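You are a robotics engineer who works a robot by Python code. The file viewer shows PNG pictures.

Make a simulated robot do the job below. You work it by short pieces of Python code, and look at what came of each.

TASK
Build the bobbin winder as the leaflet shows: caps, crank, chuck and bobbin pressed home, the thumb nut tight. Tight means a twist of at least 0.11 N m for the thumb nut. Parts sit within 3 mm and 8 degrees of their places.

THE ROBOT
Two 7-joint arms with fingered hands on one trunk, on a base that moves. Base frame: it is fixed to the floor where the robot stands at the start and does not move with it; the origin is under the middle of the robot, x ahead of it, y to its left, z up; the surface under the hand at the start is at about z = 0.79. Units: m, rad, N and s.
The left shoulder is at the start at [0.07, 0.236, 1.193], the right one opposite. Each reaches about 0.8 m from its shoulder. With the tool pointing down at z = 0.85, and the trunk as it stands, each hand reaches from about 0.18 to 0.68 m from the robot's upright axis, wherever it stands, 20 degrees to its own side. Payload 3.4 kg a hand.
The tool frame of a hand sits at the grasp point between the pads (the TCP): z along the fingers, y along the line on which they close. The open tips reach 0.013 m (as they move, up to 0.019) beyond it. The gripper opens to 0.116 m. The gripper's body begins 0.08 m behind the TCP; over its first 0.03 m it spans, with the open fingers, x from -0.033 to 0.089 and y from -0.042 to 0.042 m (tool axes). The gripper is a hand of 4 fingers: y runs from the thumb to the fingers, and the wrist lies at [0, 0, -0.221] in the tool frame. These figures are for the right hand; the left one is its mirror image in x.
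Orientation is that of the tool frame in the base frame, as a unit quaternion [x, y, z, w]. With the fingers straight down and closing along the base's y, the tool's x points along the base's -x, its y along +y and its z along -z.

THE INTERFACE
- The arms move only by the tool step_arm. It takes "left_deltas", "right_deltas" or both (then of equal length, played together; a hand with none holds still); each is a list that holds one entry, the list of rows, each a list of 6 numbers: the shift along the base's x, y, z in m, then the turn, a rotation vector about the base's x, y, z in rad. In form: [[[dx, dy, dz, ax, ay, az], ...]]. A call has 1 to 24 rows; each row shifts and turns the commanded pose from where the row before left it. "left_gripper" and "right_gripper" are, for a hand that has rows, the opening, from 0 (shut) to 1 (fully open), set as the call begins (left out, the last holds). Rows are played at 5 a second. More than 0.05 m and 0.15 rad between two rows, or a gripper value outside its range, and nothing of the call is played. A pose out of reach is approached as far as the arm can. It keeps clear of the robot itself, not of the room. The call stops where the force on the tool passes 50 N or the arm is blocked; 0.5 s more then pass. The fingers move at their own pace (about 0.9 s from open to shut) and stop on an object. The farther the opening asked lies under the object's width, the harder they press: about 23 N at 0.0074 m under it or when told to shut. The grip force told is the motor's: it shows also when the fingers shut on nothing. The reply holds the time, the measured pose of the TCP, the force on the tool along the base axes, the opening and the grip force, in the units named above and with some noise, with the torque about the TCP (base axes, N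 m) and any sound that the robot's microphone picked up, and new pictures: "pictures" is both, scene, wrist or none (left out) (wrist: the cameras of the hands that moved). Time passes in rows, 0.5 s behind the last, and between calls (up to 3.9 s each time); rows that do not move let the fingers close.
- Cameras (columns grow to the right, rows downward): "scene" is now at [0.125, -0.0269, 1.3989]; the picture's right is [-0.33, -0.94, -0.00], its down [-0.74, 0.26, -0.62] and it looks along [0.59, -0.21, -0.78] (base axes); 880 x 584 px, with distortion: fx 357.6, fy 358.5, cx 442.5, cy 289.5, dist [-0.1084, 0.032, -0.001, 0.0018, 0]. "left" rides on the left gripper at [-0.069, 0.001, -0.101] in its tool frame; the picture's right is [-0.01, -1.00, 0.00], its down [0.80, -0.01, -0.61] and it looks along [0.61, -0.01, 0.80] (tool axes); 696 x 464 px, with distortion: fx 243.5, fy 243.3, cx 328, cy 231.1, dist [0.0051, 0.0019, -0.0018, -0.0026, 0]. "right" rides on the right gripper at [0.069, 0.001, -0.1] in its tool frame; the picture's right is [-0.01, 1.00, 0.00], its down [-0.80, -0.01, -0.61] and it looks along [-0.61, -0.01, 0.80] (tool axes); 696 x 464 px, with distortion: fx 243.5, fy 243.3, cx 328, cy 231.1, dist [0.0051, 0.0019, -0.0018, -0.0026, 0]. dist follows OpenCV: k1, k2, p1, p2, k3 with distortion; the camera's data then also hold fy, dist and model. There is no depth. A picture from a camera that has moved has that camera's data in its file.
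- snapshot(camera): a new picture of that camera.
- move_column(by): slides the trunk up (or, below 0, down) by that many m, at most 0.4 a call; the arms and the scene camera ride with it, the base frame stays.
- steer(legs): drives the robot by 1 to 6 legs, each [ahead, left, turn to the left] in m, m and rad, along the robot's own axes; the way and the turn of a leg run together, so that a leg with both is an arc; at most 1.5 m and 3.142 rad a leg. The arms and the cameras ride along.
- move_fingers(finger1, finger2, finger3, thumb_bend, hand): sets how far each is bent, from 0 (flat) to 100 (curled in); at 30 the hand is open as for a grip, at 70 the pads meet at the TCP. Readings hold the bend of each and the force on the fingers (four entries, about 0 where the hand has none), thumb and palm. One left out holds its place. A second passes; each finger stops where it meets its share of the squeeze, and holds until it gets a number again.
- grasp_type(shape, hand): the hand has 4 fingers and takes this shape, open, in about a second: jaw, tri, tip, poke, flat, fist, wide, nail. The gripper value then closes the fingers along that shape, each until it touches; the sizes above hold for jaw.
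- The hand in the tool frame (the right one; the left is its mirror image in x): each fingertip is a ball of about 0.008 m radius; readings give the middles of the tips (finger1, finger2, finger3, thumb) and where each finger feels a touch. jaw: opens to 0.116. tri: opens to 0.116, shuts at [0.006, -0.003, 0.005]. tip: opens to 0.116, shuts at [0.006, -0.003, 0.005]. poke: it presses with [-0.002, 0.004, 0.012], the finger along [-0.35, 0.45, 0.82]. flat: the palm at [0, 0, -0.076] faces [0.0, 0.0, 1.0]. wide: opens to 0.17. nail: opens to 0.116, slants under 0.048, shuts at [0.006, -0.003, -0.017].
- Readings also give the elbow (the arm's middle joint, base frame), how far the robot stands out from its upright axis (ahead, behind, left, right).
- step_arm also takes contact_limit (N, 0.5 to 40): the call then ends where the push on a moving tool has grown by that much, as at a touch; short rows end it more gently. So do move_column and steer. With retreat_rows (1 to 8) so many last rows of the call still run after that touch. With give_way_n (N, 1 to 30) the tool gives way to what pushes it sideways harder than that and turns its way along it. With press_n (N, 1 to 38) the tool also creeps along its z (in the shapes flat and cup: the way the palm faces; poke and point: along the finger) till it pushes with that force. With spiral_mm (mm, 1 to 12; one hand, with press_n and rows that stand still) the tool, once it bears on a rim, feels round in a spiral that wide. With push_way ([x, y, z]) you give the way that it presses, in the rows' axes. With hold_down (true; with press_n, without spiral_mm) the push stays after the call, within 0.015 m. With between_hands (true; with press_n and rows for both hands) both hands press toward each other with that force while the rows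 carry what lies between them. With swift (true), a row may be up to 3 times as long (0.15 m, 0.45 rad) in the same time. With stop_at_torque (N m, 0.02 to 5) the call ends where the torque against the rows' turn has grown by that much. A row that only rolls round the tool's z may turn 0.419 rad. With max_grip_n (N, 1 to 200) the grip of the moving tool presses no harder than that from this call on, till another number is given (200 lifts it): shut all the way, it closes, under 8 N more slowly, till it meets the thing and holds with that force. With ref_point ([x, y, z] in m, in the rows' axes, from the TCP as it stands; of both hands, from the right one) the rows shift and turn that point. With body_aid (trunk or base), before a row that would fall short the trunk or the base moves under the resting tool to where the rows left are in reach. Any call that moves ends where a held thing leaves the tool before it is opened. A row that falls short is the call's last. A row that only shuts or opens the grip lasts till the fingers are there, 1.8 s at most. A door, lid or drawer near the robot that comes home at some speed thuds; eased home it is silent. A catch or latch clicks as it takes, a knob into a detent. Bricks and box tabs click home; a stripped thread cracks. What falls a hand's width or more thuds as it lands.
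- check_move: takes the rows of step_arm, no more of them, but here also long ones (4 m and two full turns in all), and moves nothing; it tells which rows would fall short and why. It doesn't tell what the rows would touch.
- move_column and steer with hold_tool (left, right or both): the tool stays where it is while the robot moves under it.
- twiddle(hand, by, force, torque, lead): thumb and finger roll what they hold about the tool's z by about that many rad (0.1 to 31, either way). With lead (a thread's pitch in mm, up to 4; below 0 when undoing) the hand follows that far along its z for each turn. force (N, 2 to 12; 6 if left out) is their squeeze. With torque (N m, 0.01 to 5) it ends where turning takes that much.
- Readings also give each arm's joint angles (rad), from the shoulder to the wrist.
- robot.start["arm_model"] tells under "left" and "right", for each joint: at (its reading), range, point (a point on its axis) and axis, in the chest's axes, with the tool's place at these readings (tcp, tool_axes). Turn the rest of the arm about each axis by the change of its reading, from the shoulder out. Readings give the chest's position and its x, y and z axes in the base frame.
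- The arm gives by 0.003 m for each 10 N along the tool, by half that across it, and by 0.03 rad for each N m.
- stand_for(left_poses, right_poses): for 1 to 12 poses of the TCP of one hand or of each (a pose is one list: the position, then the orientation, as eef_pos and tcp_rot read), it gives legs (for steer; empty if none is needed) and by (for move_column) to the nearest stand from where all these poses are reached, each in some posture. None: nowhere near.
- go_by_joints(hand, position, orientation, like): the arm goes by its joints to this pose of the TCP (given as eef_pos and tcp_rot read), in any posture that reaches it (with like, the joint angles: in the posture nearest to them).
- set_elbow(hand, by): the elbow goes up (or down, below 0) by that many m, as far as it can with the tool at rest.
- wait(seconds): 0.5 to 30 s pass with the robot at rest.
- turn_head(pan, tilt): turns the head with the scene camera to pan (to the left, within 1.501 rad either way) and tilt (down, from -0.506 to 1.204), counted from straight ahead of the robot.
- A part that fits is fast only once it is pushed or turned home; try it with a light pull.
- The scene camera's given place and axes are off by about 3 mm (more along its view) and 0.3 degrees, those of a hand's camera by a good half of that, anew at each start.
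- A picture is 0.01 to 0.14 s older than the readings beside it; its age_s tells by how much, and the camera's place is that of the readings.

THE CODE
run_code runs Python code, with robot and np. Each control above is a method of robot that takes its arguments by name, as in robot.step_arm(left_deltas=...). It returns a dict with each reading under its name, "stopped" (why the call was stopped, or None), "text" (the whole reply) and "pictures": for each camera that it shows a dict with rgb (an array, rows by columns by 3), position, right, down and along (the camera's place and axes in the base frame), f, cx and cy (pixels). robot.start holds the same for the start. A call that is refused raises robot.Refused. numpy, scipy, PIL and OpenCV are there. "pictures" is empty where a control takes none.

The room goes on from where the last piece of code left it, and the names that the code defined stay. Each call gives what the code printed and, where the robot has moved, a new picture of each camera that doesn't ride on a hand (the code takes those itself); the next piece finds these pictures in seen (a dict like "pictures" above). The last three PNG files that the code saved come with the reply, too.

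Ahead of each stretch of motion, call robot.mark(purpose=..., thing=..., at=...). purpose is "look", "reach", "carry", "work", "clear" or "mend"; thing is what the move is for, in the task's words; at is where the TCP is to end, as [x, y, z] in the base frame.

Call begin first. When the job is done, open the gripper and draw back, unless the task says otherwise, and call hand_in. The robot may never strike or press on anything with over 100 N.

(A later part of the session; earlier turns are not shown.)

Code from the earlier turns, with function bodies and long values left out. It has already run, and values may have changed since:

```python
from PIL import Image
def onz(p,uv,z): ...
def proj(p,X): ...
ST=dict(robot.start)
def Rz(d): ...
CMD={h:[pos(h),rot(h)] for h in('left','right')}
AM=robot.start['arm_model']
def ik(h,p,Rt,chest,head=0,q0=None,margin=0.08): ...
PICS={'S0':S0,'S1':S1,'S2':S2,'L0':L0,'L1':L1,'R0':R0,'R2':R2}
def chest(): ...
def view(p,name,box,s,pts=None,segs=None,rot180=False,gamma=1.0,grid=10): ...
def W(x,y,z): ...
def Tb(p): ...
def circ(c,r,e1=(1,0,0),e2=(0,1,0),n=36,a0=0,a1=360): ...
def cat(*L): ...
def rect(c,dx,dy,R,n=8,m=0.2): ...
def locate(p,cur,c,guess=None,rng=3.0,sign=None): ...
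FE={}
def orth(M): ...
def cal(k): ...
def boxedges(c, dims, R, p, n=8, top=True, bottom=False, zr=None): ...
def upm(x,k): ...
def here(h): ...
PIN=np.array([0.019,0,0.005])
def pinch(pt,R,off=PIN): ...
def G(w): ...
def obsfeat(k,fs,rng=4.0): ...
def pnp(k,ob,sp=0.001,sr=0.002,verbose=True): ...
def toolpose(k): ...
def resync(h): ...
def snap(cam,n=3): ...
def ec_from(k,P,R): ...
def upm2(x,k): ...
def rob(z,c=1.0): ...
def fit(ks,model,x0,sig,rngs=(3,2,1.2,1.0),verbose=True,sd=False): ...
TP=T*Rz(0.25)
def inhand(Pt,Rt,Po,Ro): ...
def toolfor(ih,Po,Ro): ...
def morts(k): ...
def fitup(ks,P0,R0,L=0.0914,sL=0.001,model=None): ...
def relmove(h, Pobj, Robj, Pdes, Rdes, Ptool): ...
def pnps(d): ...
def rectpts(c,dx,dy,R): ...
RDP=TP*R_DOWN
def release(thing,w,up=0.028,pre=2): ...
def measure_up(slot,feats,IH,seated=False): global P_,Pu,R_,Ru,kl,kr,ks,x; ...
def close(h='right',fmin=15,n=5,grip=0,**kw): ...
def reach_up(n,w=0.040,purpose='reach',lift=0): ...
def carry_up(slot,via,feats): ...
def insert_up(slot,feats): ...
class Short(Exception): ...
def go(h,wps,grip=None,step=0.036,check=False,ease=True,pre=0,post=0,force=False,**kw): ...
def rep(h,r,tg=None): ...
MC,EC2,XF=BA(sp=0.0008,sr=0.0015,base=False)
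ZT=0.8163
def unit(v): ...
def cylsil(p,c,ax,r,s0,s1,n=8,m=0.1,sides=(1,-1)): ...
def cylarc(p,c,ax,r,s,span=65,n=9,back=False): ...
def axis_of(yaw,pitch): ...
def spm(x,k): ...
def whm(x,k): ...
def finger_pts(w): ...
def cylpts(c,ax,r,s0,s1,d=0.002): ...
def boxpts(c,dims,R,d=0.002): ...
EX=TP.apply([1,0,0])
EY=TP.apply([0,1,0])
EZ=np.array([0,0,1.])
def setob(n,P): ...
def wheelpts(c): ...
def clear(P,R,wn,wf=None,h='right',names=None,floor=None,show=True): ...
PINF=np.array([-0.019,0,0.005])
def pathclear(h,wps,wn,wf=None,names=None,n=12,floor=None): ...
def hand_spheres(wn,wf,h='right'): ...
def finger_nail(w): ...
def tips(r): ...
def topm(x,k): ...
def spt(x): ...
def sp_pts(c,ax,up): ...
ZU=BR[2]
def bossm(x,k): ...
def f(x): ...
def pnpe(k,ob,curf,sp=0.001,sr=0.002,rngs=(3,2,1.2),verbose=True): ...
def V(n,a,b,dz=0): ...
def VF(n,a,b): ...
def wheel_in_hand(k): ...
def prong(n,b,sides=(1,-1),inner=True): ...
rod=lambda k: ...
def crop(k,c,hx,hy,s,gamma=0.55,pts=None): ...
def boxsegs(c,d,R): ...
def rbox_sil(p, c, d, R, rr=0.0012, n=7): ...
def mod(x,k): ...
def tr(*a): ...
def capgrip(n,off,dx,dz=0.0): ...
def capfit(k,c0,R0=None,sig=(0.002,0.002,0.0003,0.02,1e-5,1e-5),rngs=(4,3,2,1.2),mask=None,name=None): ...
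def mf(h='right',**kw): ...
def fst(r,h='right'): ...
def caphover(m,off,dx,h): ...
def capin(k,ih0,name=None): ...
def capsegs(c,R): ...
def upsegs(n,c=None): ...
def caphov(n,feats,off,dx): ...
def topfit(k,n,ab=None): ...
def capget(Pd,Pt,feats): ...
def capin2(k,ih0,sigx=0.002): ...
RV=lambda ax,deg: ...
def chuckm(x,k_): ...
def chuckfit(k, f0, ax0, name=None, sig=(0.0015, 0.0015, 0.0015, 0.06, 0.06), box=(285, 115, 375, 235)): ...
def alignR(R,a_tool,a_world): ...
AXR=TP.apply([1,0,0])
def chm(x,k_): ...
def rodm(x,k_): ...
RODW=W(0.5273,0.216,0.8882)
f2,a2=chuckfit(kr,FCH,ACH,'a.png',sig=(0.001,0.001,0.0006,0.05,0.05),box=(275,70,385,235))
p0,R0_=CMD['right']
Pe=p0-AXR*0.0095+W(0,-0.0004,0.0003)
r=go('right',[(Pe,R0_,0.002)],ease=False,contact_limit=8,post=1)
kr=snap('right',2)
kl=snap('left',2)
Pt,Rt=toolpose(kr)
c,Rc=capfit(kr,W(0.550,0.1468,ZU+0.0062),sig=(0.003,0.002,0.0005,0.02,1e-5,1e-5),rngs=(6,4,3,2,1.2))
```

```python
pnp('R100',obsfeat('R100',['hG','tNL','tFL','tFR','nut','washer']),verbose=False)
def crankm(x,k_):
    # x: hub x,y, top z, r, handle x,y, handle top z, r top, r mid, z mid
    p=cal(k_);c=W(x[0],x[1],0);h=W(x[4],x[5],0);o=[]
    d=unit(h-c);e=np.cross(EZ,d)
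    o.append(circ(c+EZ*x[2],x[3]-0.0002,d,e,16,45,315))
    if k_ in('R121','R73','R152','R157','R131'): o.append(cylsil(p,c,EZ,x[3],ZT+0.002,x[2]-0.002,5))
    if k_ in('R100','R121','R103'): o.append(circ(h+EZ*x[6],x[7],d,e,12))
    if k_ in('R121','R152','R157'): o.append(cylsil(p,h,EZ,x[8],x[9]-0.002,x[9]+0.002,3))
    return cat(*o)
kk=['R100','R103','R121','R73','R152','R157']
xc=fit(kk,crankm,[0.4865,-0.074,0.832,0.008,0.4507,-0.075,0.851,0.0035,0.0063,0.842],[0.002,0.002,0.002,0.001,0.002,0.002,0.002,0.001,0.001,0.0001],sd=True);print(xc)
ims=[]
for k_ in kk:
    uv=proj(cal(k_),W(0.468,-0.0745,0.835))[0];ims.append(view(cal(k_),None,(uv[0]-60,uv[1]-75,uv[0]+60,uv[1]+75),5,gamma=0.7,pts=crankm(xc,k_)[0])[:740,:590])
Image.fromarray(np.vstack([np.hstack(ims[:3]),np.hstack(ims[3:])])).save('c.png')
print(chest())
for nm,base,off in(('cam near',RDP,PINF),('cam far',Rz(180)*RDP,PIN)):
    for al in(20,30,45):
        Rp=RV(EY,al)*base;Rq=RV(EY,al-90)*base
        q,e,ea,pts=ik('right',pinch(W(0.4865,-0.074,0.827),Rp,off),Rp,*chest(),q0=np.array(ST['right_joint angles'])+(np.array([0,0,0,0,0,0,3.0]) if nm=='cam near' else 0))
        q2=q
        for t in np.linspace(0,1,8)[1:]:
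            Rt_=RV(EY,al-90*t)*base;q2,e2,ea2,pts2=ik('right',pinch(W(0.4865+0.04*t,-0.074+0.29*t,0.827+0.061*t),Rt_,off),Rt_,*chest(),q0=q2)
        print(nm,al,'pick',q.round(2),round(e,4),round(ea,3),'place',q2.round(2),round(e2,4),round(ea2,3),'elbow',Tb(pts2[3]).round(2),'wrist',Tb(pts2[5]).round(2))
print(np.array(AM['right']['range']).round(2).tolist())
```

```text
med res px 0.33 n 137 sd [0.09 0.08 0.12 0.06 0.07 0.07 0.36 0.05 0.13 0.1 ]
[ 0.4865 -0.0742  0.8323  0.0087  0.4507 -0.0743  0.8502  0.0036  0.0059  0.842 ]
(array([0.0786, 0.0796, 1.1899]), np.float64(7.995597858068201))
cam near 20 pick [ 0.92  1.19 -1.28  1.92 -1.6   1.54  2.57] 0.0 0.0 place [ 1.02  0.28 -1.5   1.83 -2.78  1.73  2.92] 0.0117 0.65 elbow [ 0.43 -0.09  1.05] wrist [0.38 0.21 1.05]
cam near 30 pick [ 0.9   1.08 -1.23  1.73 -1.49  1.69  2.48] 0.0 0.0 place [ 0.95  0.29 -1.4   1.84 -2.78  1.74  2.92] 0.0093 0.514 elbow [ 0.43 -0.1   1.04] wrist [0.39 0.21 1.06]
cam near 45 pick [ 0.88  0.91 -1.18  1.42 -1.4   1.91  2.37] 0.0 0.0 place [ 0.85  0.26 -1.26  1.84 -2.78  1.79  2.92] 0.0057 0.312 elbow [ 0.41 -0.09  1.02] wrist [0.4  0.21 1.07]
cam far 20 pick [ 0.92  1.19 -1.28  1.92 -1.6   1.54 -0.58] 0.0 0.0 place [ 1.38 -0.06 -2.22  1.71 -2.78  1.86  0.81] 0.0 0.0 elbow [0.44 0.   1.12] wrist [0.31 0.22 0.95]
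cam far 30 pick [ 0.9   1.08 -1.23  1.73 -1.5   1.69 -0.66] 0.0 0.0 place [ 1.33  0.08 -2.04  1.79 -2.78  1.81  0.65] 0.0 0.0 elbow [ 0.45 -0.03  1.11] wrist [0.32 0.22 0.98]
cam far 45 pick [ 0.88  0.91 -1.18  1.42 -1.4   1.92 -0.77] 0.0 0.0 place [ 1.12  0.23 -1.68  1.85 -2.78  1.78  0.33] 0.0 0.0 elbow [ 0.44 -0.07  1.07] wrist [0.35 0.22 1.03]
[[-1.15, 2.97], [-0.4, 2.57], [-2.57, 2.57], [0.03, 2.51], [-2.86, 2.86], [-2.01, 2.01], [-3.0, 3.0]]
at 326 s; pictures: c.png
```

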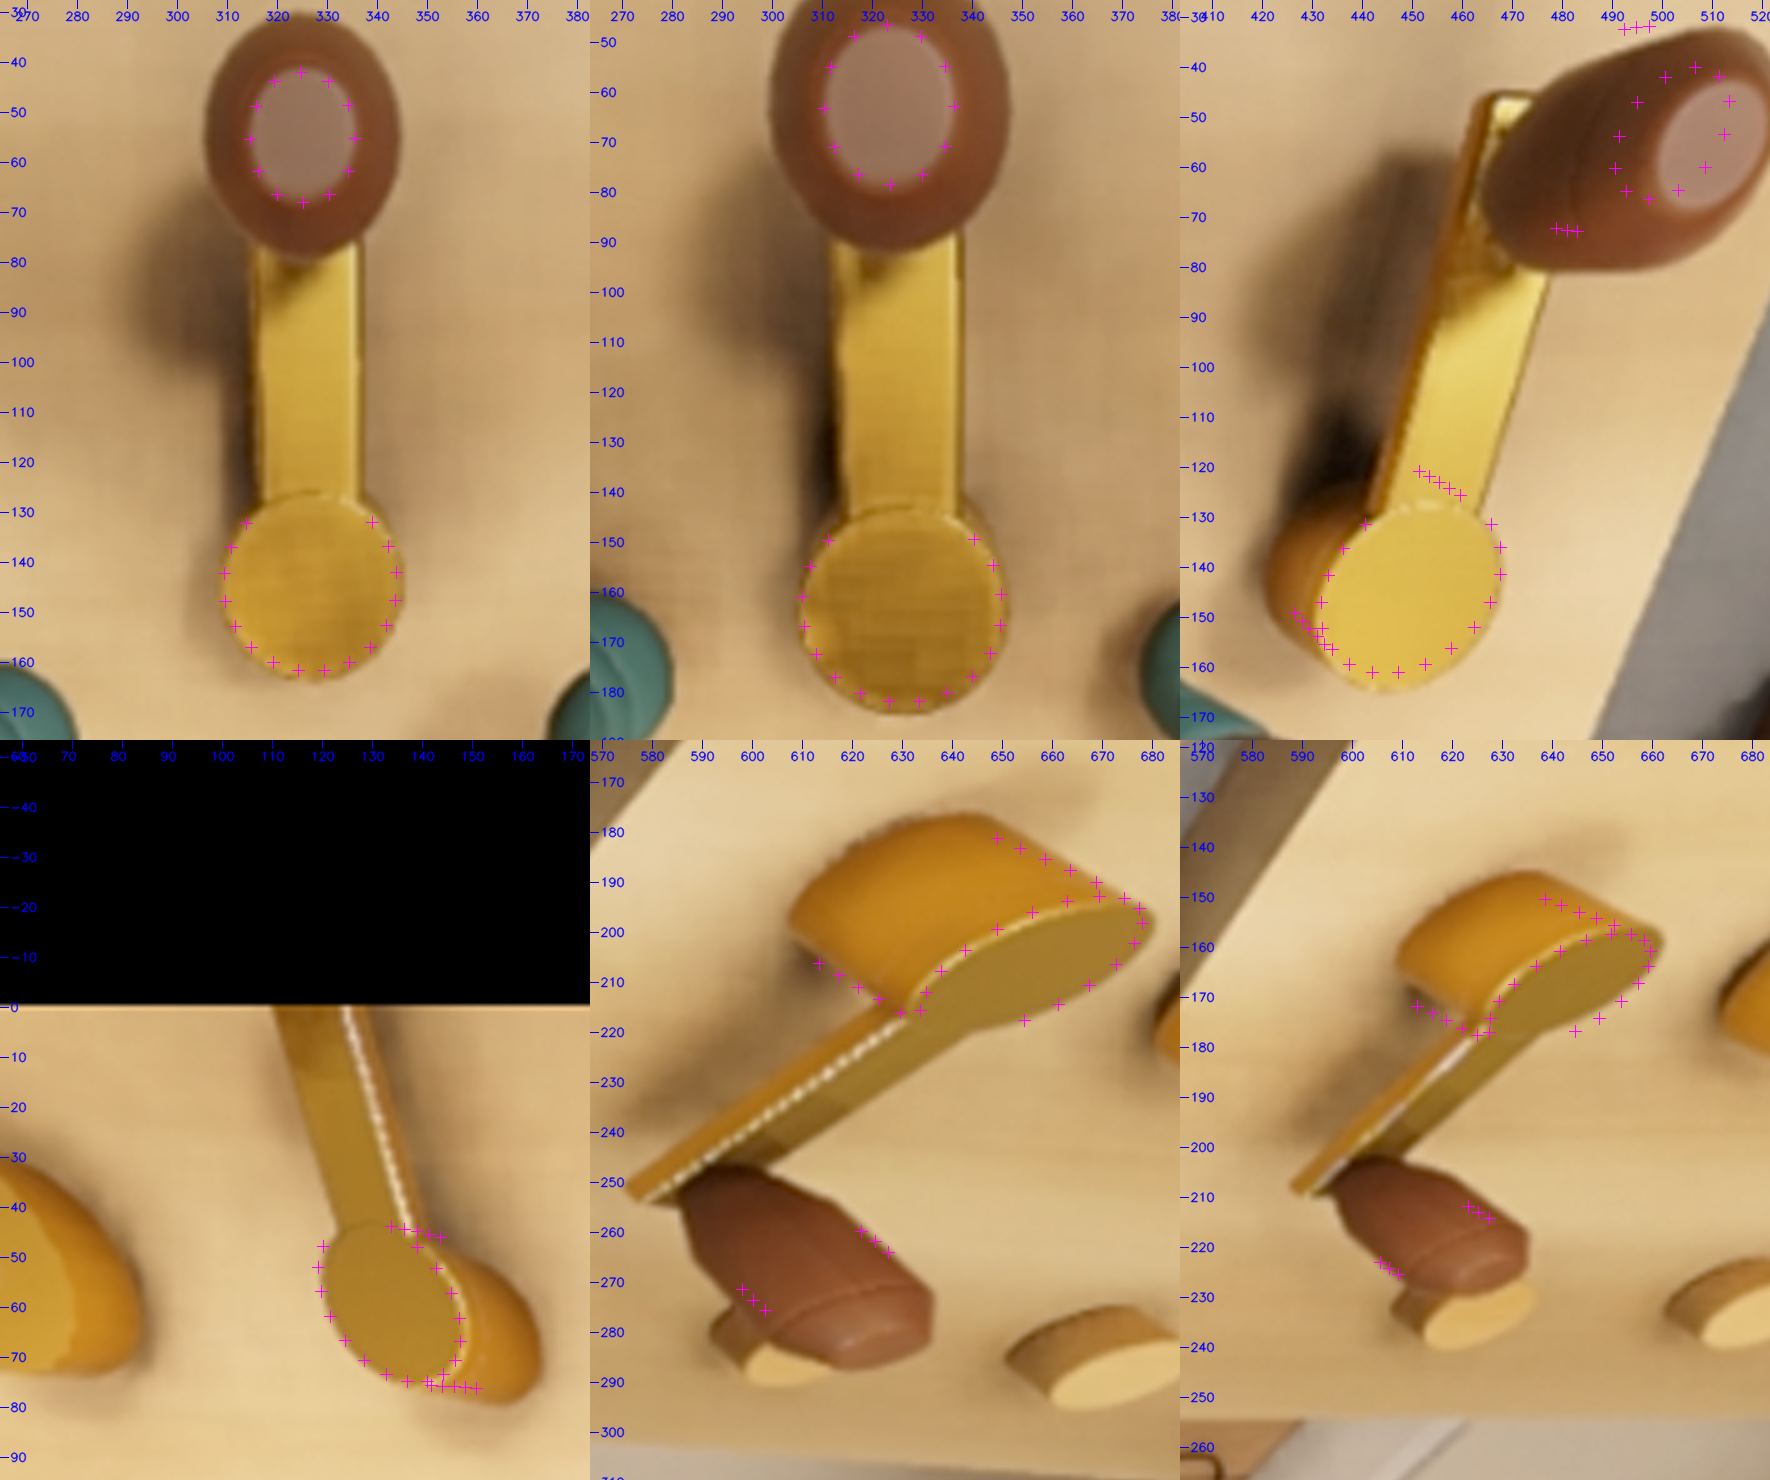

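```python
setob('chuck',cylpts(W(0.5395,0.147,0.888),-AXR,0.009,0,0.0343))
AL=20
RK=RV(EY,AL)*Rz(180)*RDP;RKP=RV(TP.apply([0,1,0]),-90)*RK
PKN=np.array([0.0184,0,0.0045])
Pk=pinch(W(0.4865,-0.0735,0.8275),RK,PKN)
Pp=pinch(RODW-AXR*(0.006+0.0112),RKP,PKN)
print('pick',clear(Pk,RK,0.032,0.032,floor=ZT))
for dx in(0,0.027):
    print('place',clear(Pp+AXR*dx,RKP,0.017,0.011),clear(Pp+AXR*dx,RKP,0.028,0.028))
p0,R0_=CMD['right']
wps=[(p0+W(-0.012,0,0.035),R0_),(Pk+[0,0,0.05],RK),(Pk,RK),(Pk+[0,0,0.05],RK),(Pp+W(-0.03,-0.06,0.04),RV(EY,25)*RKP),(Pp,RKP),(Pp+AXR*0.028,RKP)]
def longrows(h,wps):
    P,R=CMD[h];rows=[]
    for w in wps:
        rows.append(list(map(float,np.r_[w[0]-P,(w[1]*R.inv()).as_rotvec()])));P,R=w[0],w[1]
    return rows
print(robot.check_move(right_deltas=[longrows('right',wps)])['text'][:900])
```

```text
pick {'crank': 7.5, 'nut': 8.1, 'floor': 2.5}
place {'wheel': 12.8} {}
place {'mNL': -1.8, 'cap2': 6.3, 'wheel': 4.1, 'chuck': 8.6} {'mNL': 1.2, 'cap2': 7.6, 'wheel': 9.6, 'chuck': 5.9}
every row is in reach
right fingertips at the last pose, as now bent (base frame): [[0.563, 0.112, 0.889], [0.552, 0.122, 0.854], [0.553, 0.132, 0.854], [0.568, 0.139, 0.889]]
at 326 s; pictures: scene
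```

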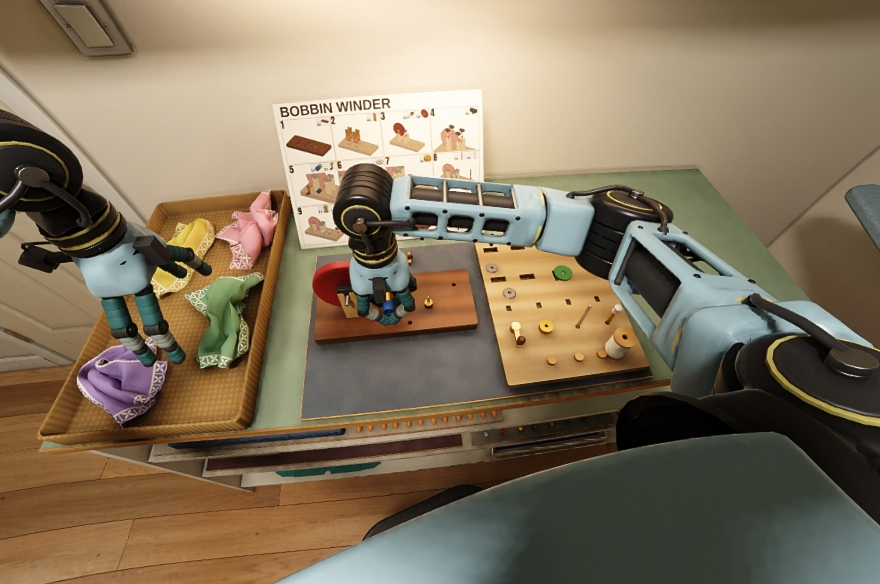

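```python
p0,R0_=CMD['right']
up=p0+W(-0.004,0,0.028)
robot.mark(purpose='clear',thing='chuck',at=up.tolist())
r=go('right',[(up,R0_,0.012)],grip=G(0.032),pre=2,ease=False)
PH=Pk+[0,0,0.026]
wps=[(PH+W(0.003,0.03,0.035),RK,0.04),(PH,RK,0.02)]
print(pathclear('right',wps,0.032))
robot.mark(purpose='reach',thing='crank',at=PH.tolist())
r=go('right',wps,post=1);fst(r)
k=snap('right',3);ks=snap('scene',3);kl=snap('left',2);print(k,ks,kl)
Image.fromarray(PICS[k]['rgb']).resize((1392,928),Image.LANCZOS).save('b.png')
Image.fromarray(np.hstack([view(cal(kl),None,(345,265,425,345),10),view(cal(ks),None,(335,250,415,330),10)])).save('c.png')
```

```text
[328.3] r cmd=[0.5024 0.1475 0.92  ] read-cmd=[ 0.1 -0.8  1.2] cam-cmd=[ 1.6 -0.6  0.4] rot=[-0.   0.   0.1] F'=[ 0.8  0.2 -0.4] Tq'=[ 0.05 -0.01  0.  ] w=0.0303 ff=[0.0, 0.0, 0.1, 0.1, 0.1, 0.0] stop=None
{'spin': 14.3, 'chuck': 6.8, 'crank': 14.0}
[330.7] r cmd=[ 0.4707 -0.0736  0.864 ] read-cmd=[ 0.9 -1.3  0.4] cam-cmd=[ 1.6  0.2 -1. ] rot=[ 0.3  0.1 -0.2] F'=[-0.9  0.3 -0.8] Tq'=[-0.02 -0.   -0.03] w=0.0303 ff=[0.0, 0.0, 0.1, 0.1, 0.1, 0.0] stop=None
[330.7] tip w=0.0303 gf=0.0 bend=[59.0, 59.0, 59.0, 60.0] ff=[0.0, 0.0, 0.1, 0.1, 0.1, 0.0] F'=[-0.9  0.3 -0.8] tips=[[18.5, 24.2, 5.4], [-18.5, 24.9, 5.5], [-19.0, -23.7, 4.7], [18.0, -23.9, 5.5]] touch=None
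R165 S166 L167
at 331 s; pictures: scene, b.png, c.png
```

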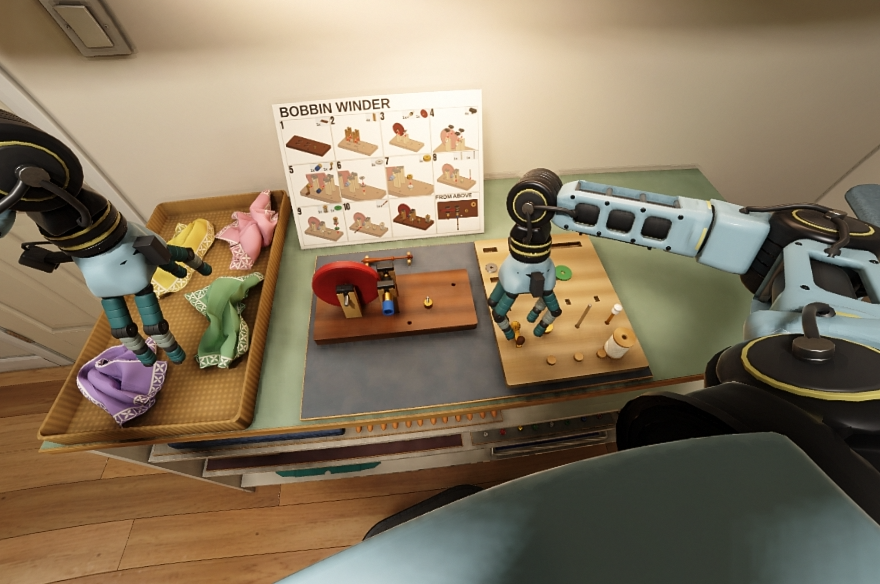

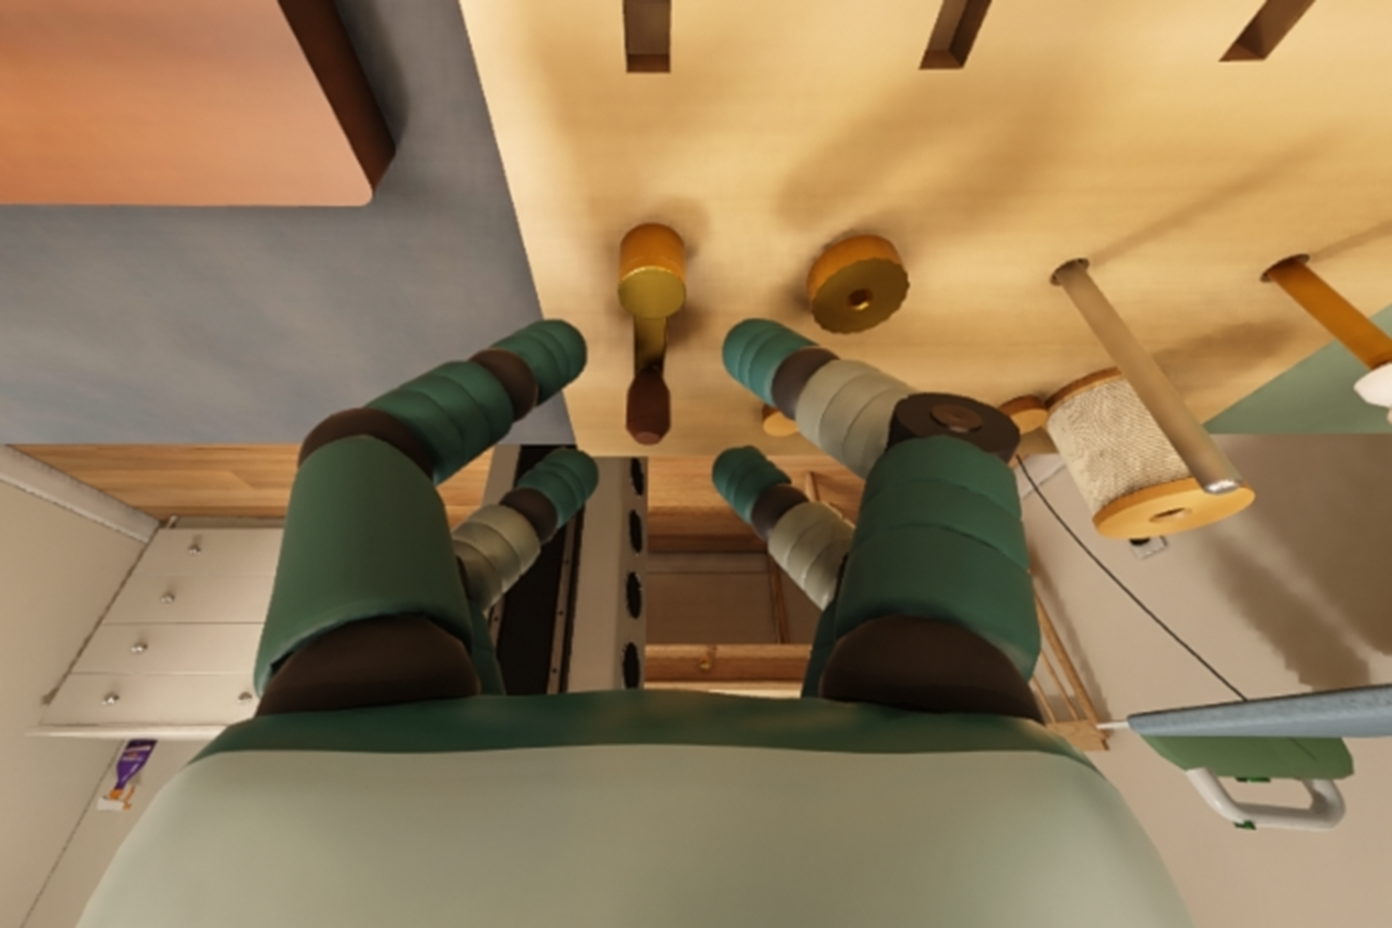

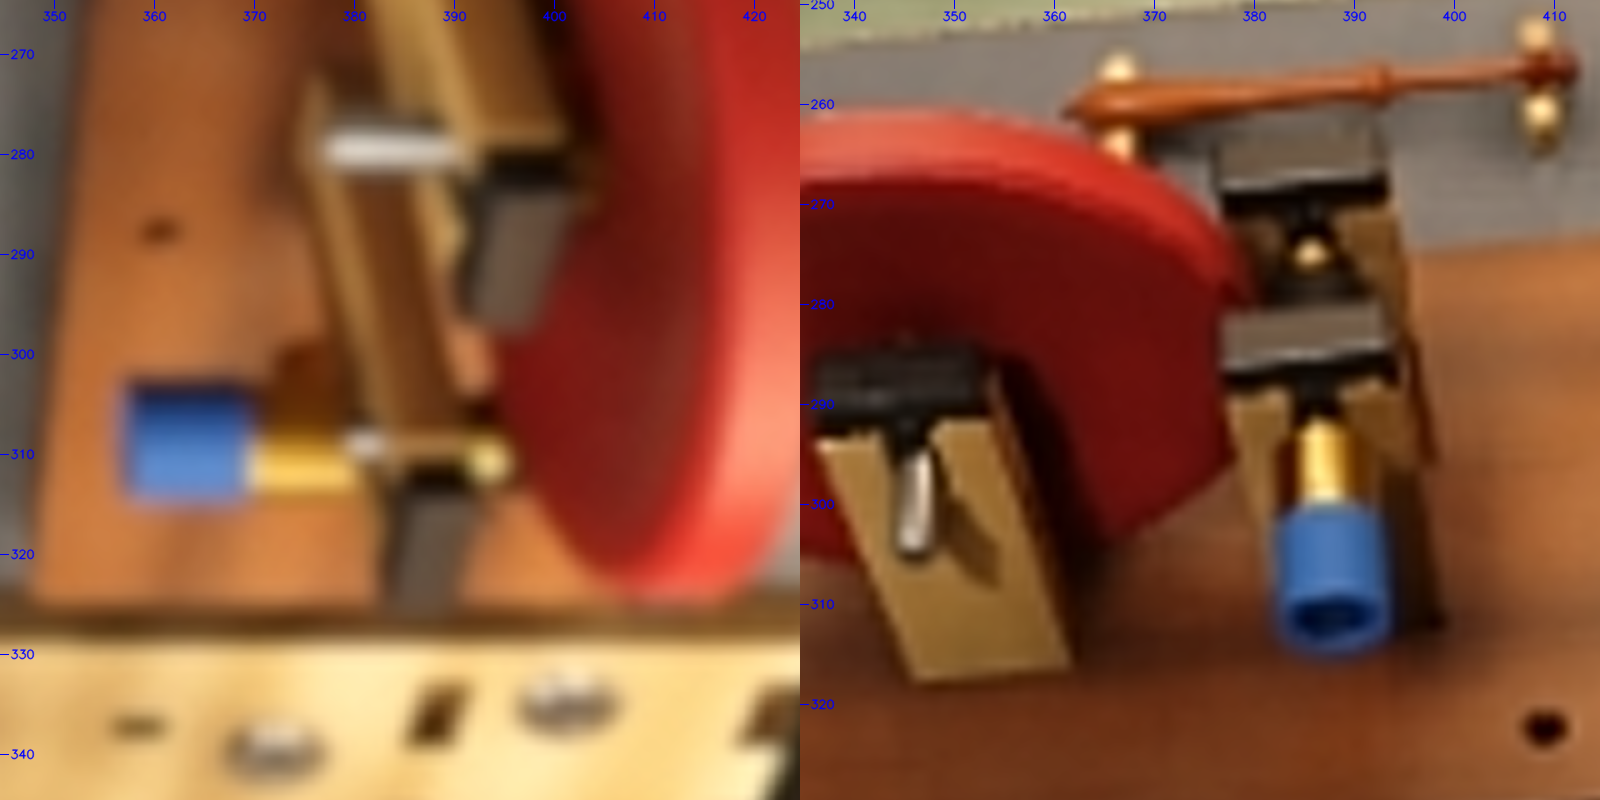

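```python
print(FE['nut'],FE['hG'],FE['tNL'])
# new map features: tray holes of the pins and the caps' pockets, from calibrated pictures
def addfeat(n,f,c0,ks,fixz=True):
    obs=[]
    for k_ in ks:
        uv,res,gr=locate(cal(k_),f(c0),c0,rng=4)
        if uv is not None: obs.append(onz(cal(k_),uv,c0[2]))
    obs=np.array(obs);print(n,Tb(obs.mean(0)),(obs.std(0)*1000).round(2));XF[n]=obs.mean(0);FE[n]=dict(c=XF[n],f=f)
pk=lambda c:rect(c,0.0145,0.010,TP,5)
addfeat('pk1',pk,W(0.535,-0.074,ZT),['R131','R140','R143'])
addfeat('pk2',pk,W(0.535,-0.134,ZT),['R131','R140','R145','R126'])
addfeat('pk3',pk,W(0.535,-0.194,ZT),['R140','R141'])
hp=lambda c:circ(c,0.0042,EX,EY,12,-80,80)
addfeat('hP',hp,W(0.4815,-0.1944,ZT),['R131','R140'])
def crankm2(x,k_):
    p=cal(k_);c=W(x[0],x[1],0);h=W(x[2],x[3],0);o=[];d=unit(h-c);e=np.cross(EZ,d)
    o.append(circ(c+EZ*x[4],x[5]-0.0001,d,e,16,45,315))
    o.append(cylsil(p,c,EZ,x[5],ZT+0.002,x[4]-0.002,5))
    if k_ in('R121','R165'): o.append(circ(h+EZ*x[6],0.0033,d,e,12))
    if k_ in('R121','R152','R157','R165'): o.append(cylsil(p,h,EZ,0.0061,0.838,0.843,3))
    return cat(*o)
k='R165'
pnp(k,obsfeat(k,['nut','hP']));print(Tb(toolpose(k)[0]))
kk=['R121','R131','R152','R157','R165']
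xc=fit(kk,crankm2,[0.4865,-0.0752,0.4507,-0.0732,0.8323,0.0089,0.851],[0.002]*4+[0.001,0.0005,0.001],rngs=(4,3,2,1.5,1.2),sd=True);print(xc)
ims=[]
for k_ in kk:
    uv=proj(cal(k_),W(0.468,-0.0745,0.835))[0];ims.append(view(cal(k_),None,(uv[0]-60,uv[1]-75,uv[0]+60,uv[1]+75),5,gamma=0.7,pts=crankm2(xc,k_)[0])[:740,:590])
ims.append(view(cal(k),None,(400,0,700,376),2,pts=np.vstack([FE[n]['f'](XF[n])[0] for n in('nut','hP','pk2','pk3')]))[:740,:590])
Image.fromarray(np.vstack([np.hstack(ims[:3]),np.hstack(ims[3:])])).save('c.png')
```

```text
{'c': array([ 0.4551, -0.2065,  0.8274]), 'f': <function addcirc.<locals>.<lambda> at 0x7f33cb7fe660>} {'c': array([0.5328, 0.0298, 0.8215]), 'f': <function addcirc.<locals>.<lambda> at 0x7f33cb7fe200>} {'c': array([ 0.5859, -0.1649,  0.816 ]), 'f': <function addrect.<locals>.<lambda> at 0x7f33cb86efc0>}
pk1 [ 0.534  -0.0741  0.8163] [0.25 0.04 0.  ]
pk2 [ 0.5349 -0.1341  0.8163] [0.63 0.31 0.  ]
pk3 [ 0.5341 -0.1937  0.8163] [0.8  0.07 0.  ]
hP [ 0.4801 -0.194   0.8163] [0.29 0.07 0.  ]
R165 pnp shift T-frame mm [ 1.06 -0.84  0.78] deg [ 0.   -0.03  0.11] {'nut': [-0.1, 3.7], 'hP': [0.1, -0.7]}
[ 0.4735 -0.0744  0.8637]
med res px 0.35 n 125 sd [0.07 0.08 0.12 0.14 0.09 0.05 0.22]
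[ 0.4868 -0.0739  0.4513 -0.0711  0.8327  0.009   0.8501]
at 331 s; pictures: c.png
```

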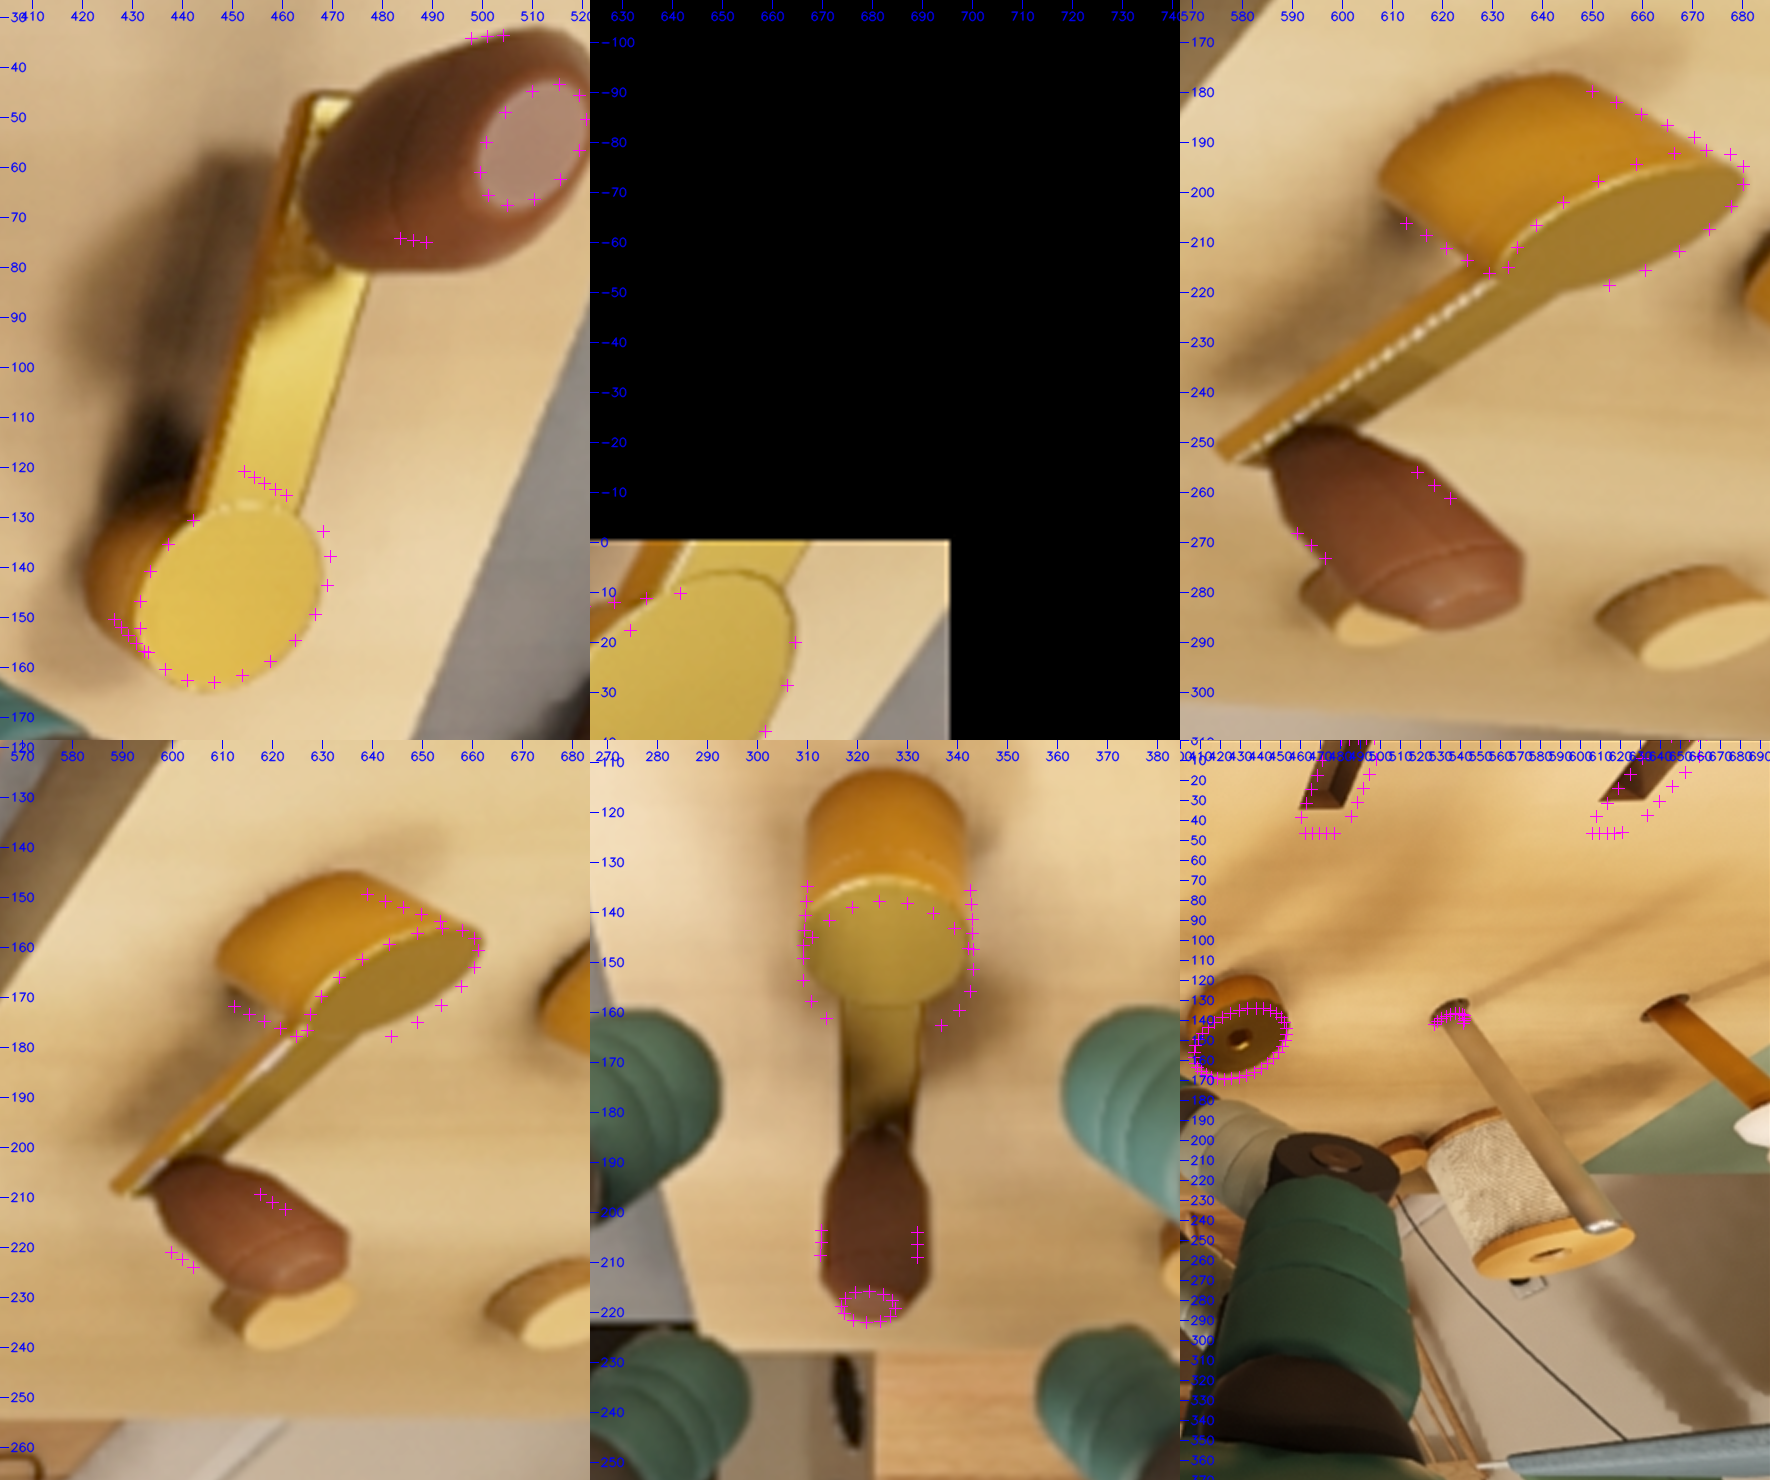

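```python
def pkfit(k_,c0):
    x=fit([k_],lambda x,kk:rect(W(x[0],x[1],ZT),x[2],x[3],TP,5),[c0[0],c0[1],0.014,0.0095],[0.002,0.002,0.002,0.002],verbose=False);return x
pnp('R131',obsfeat('R131',['tNR','tFR']) if False else {},verbose=False) if False else None
for k_,c0 in(('R145',(0.535,-0.134)),('R147',(0.535,-0.134)),('R143',(0.535,-0.074)),('R126',(0.535,-0.134)),('R131',(0.535,-0.134)),('R131',(0.535,-0.074)),('R140',(0.535,-0.194))): print(k_,pkfit(k_,c0))
view(cal('R165'),'c.png',(290,0,490,180),8,gamma=0.8);None
```

```text
R145 [ 0.5359 -0.1342  0.0128  0.0088]
R147 [ 0.5354 -0.1342  0.014   0.0089]
R143 [ 0.5343 -0.0739  0.0137  0.0095]
R126 [ 0.5348 -0.1345  0.013   0.0089]
R131 [ 0.5341 -0.134   0.0128  0.0088]
R131 [ 0.5337 -0.0742  0.0129  0.0086]
R140 [ 0.5349 -0.1936  0.0131  0.0088]
at 331 s; pictures: c.png
```

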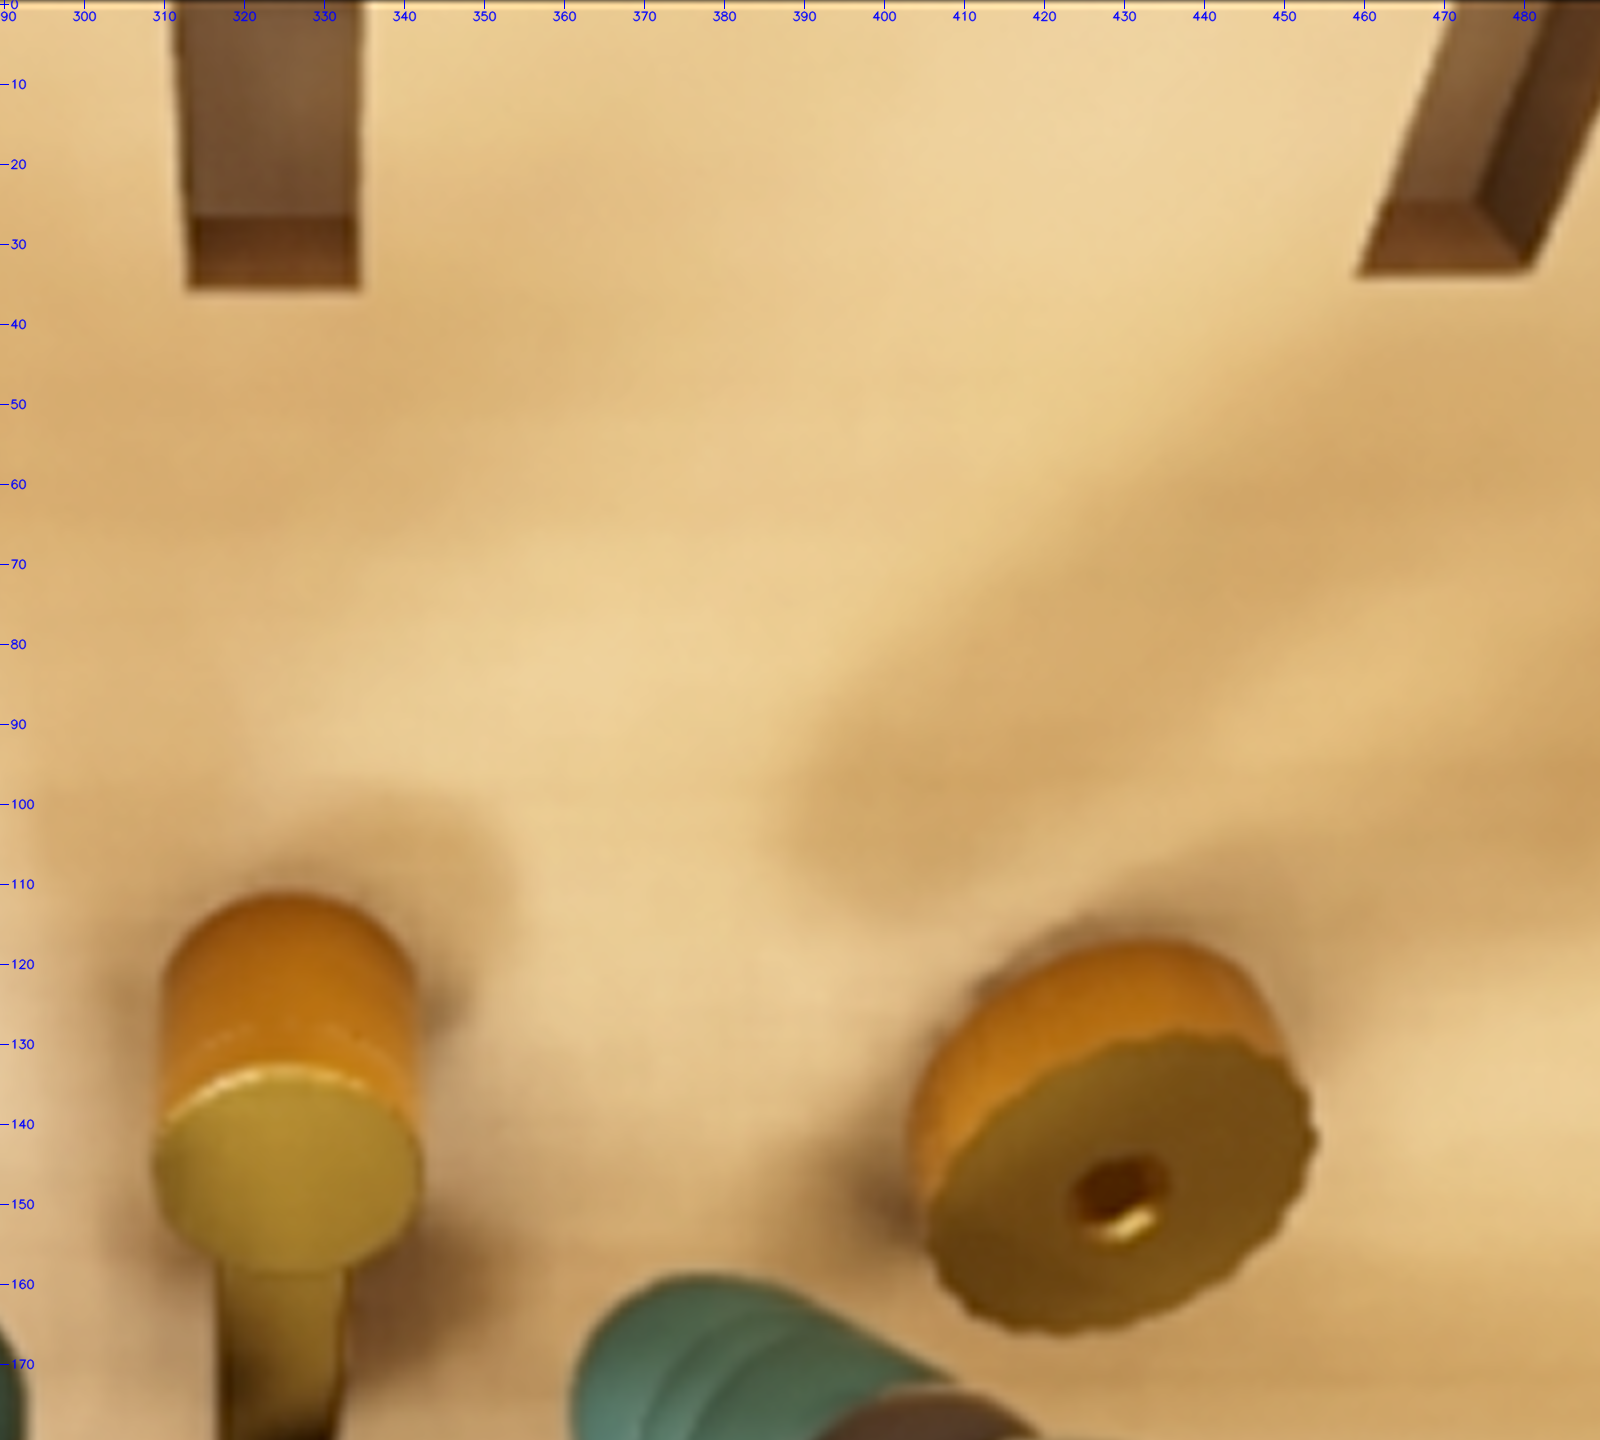

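```python
for n,xy in(('pk1',(0.5346,-0.0741)),('pk2',(0.5349,-0.1341)),('pk3',(0.5352,-0.1940))):
    XF[n]=W(*xy,ZT);FE[n]=dict(c=XF[n],f=lambda c:rect(c,0.013,0.0088,TP,5));XF[n+'e']=XF[n]-AXR*0.0065
XF.pop('hP');FE.pop('hP')
k='R165'
pnp(k,{'pk1e':np.array([323.8,35.9]),'pk2e':np.array([469.7,33.9]),'pk3e':np.array([619.3,30.2]),'nut':np.array([429.6,149.2])},sp=0.0015,sr=0.0025);print(Tb(toolpose(k)[0]))
kk=['R121','R165']
xc=fit(kk,crankm2,[0.4865,-0.0752,0.4507,-0.0722,0.8323,0.0089,0.851],[0.002]*4+[0.001,0.0005,0.001],rngs=(4,3,2,1.5,1.2),sd=True);print(xc)
def crankm3(x,k_):
    p=cal(k_);c=W(x[0],x[1],0);h=c+Rz(np.degrees(x[2])).apply(-EX)*0.0358;d=unit(h-c);e=np.cross(EZ,d)
    return cat(circ(c+EZ*0.8323,0.0089,d,e,16,45,315),cylsil(p,c,EZ,0.009,ZT+0.002,0.83,5),cylarc(p,c,EZ,0.009,ZT,60),circ(h+EZ*0.8505,0.0033,d,e,12),cylsil(p,h,EZ,0.0066,0.838,0.843,3))
x3=fit([k],crankm3,[xc[0],xc[1],-0.06],[0.002,0.002,0.05],sd=True);print(x3,np.degrees(x3[2]))
view(cal(k),'c.png',(285,100,365,230),9,gamma=0.7,pts=crankm3(x3,k)[0]);None
```

```text
R165 pnp shift T-frame mm [-1.49 -1.36  2.95] deg [-0.11 -0.02  0.07] {'pk1e': [0.0, 0.1], 'pk2e': [0.1, 0.3], 'pk3e': [0.2, -0.0], 'nut': [-1.0, -3.2]}
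[ 0.4709 -0.075   0.8659]
med res px 0.31 n 71 sd [0.14 0.11 0.11 0.15 0.26 0.08 0.25]
[ 0.4872 -0.0742  0.4512 -0.0733  0.8338  0.0087  0.8536]
med res px 0.24 n 41 sd [0.16 0.12 7.08]
[ 0.4869 -0.0742 -0.0517] -2.9646770377337157
at 331 s; pictures: c.png
```

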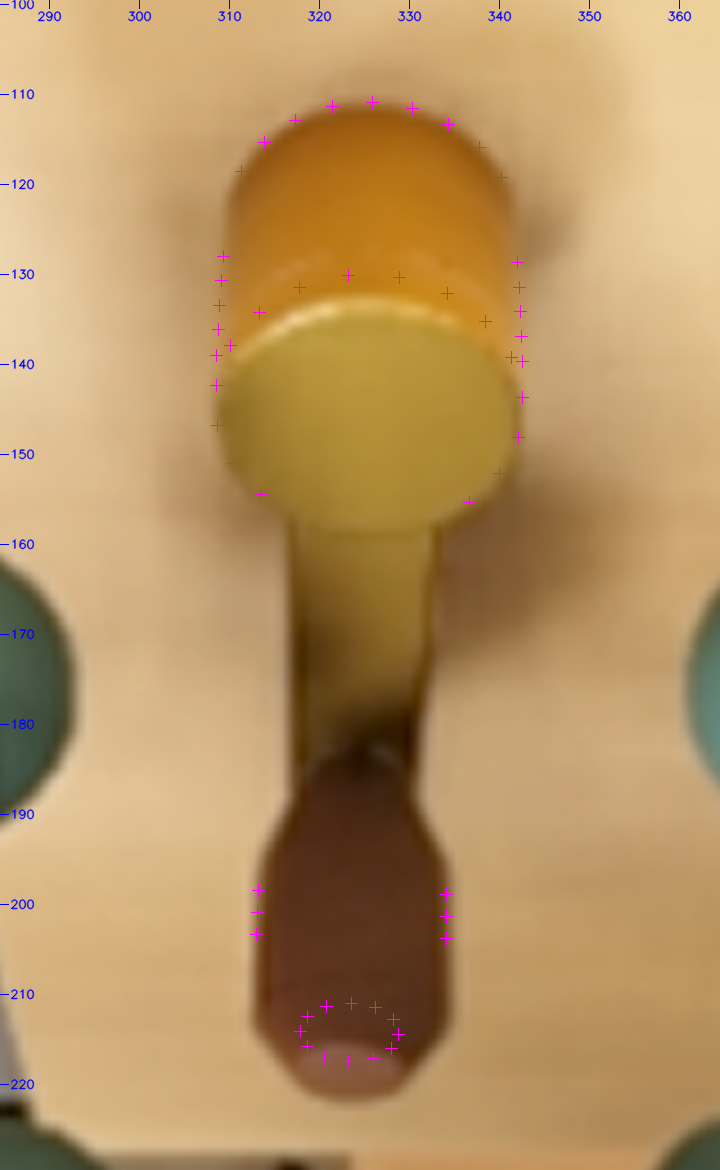

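```python
Pt,Rt=toolpose('R165')
yawk=np.degrees(x3[2])+0.3;RK2=Rz(yawk)*RK
Pd=pinch(W(0.4868,-0.0742,0.829),RK2,PKN)
p0,R0_=CMD['right'];Pg=p0+Pd-(Pt+W(0.0005,0,-0.0007));print(Tb(Pg-p0))
robot.mark(purpose='reach',thing='crank',at=Pg.tolist())
r=go('right',[(Pg+[0,0,0.009],RK2,0.006),(Pg,RK2,0.003)],grip=G(0.026),ease=False,contact_limit=2.5);fst(r)
k=snap('right',3);ks=snap('scene',3);kl=snap('left',3);print(k,ks,kl)
Image.fromarray(PICS[k]['rgb']).resize((1392,928),Image.LANCZOS).save('b.png')
Image.fromarray(np.hstack([view(cal(kl),None,(305,320,365,370),14),view(cal(ks),None,(490,305,550,355),14)])).save('c.png')
```

```text
[-0.0003  0.0014 -0.0257]
[332.7] r cmd=[ 0.4704 -0.0721  0.8384] read-cmd=[ 0.2 -1.5  1.5] cam-cmd=[ 2.6 -1.6 -0.3] rot=[ 0.3  0.3 -0.1] F'=[ 0.6 -0.3  0.2] Tq'=[-0.    0.02  0.02] w=0.0272 ff=[0.0, 0.1, 0.1, 0.0, 0.1, 0.0] stop=None
[332.7] tip w=0.0272 gf=0.1 bend=[61.0, 61.0, 61.0, 61.0] ff=[0.0, 0.1, 0.1, 0.0, 0.1, 0.0] F'=[ 0.6 -0.3  0.2] tips=[[18.7, 21.0, 3.8], [-18.6, 20.7, 4.0], [-18.5, -20.8, 3.0], [18.7, -21.3, 4.8]] touch=None
R168 S169 L170
at 333 s; pictures: scene, b.png, c.png
```

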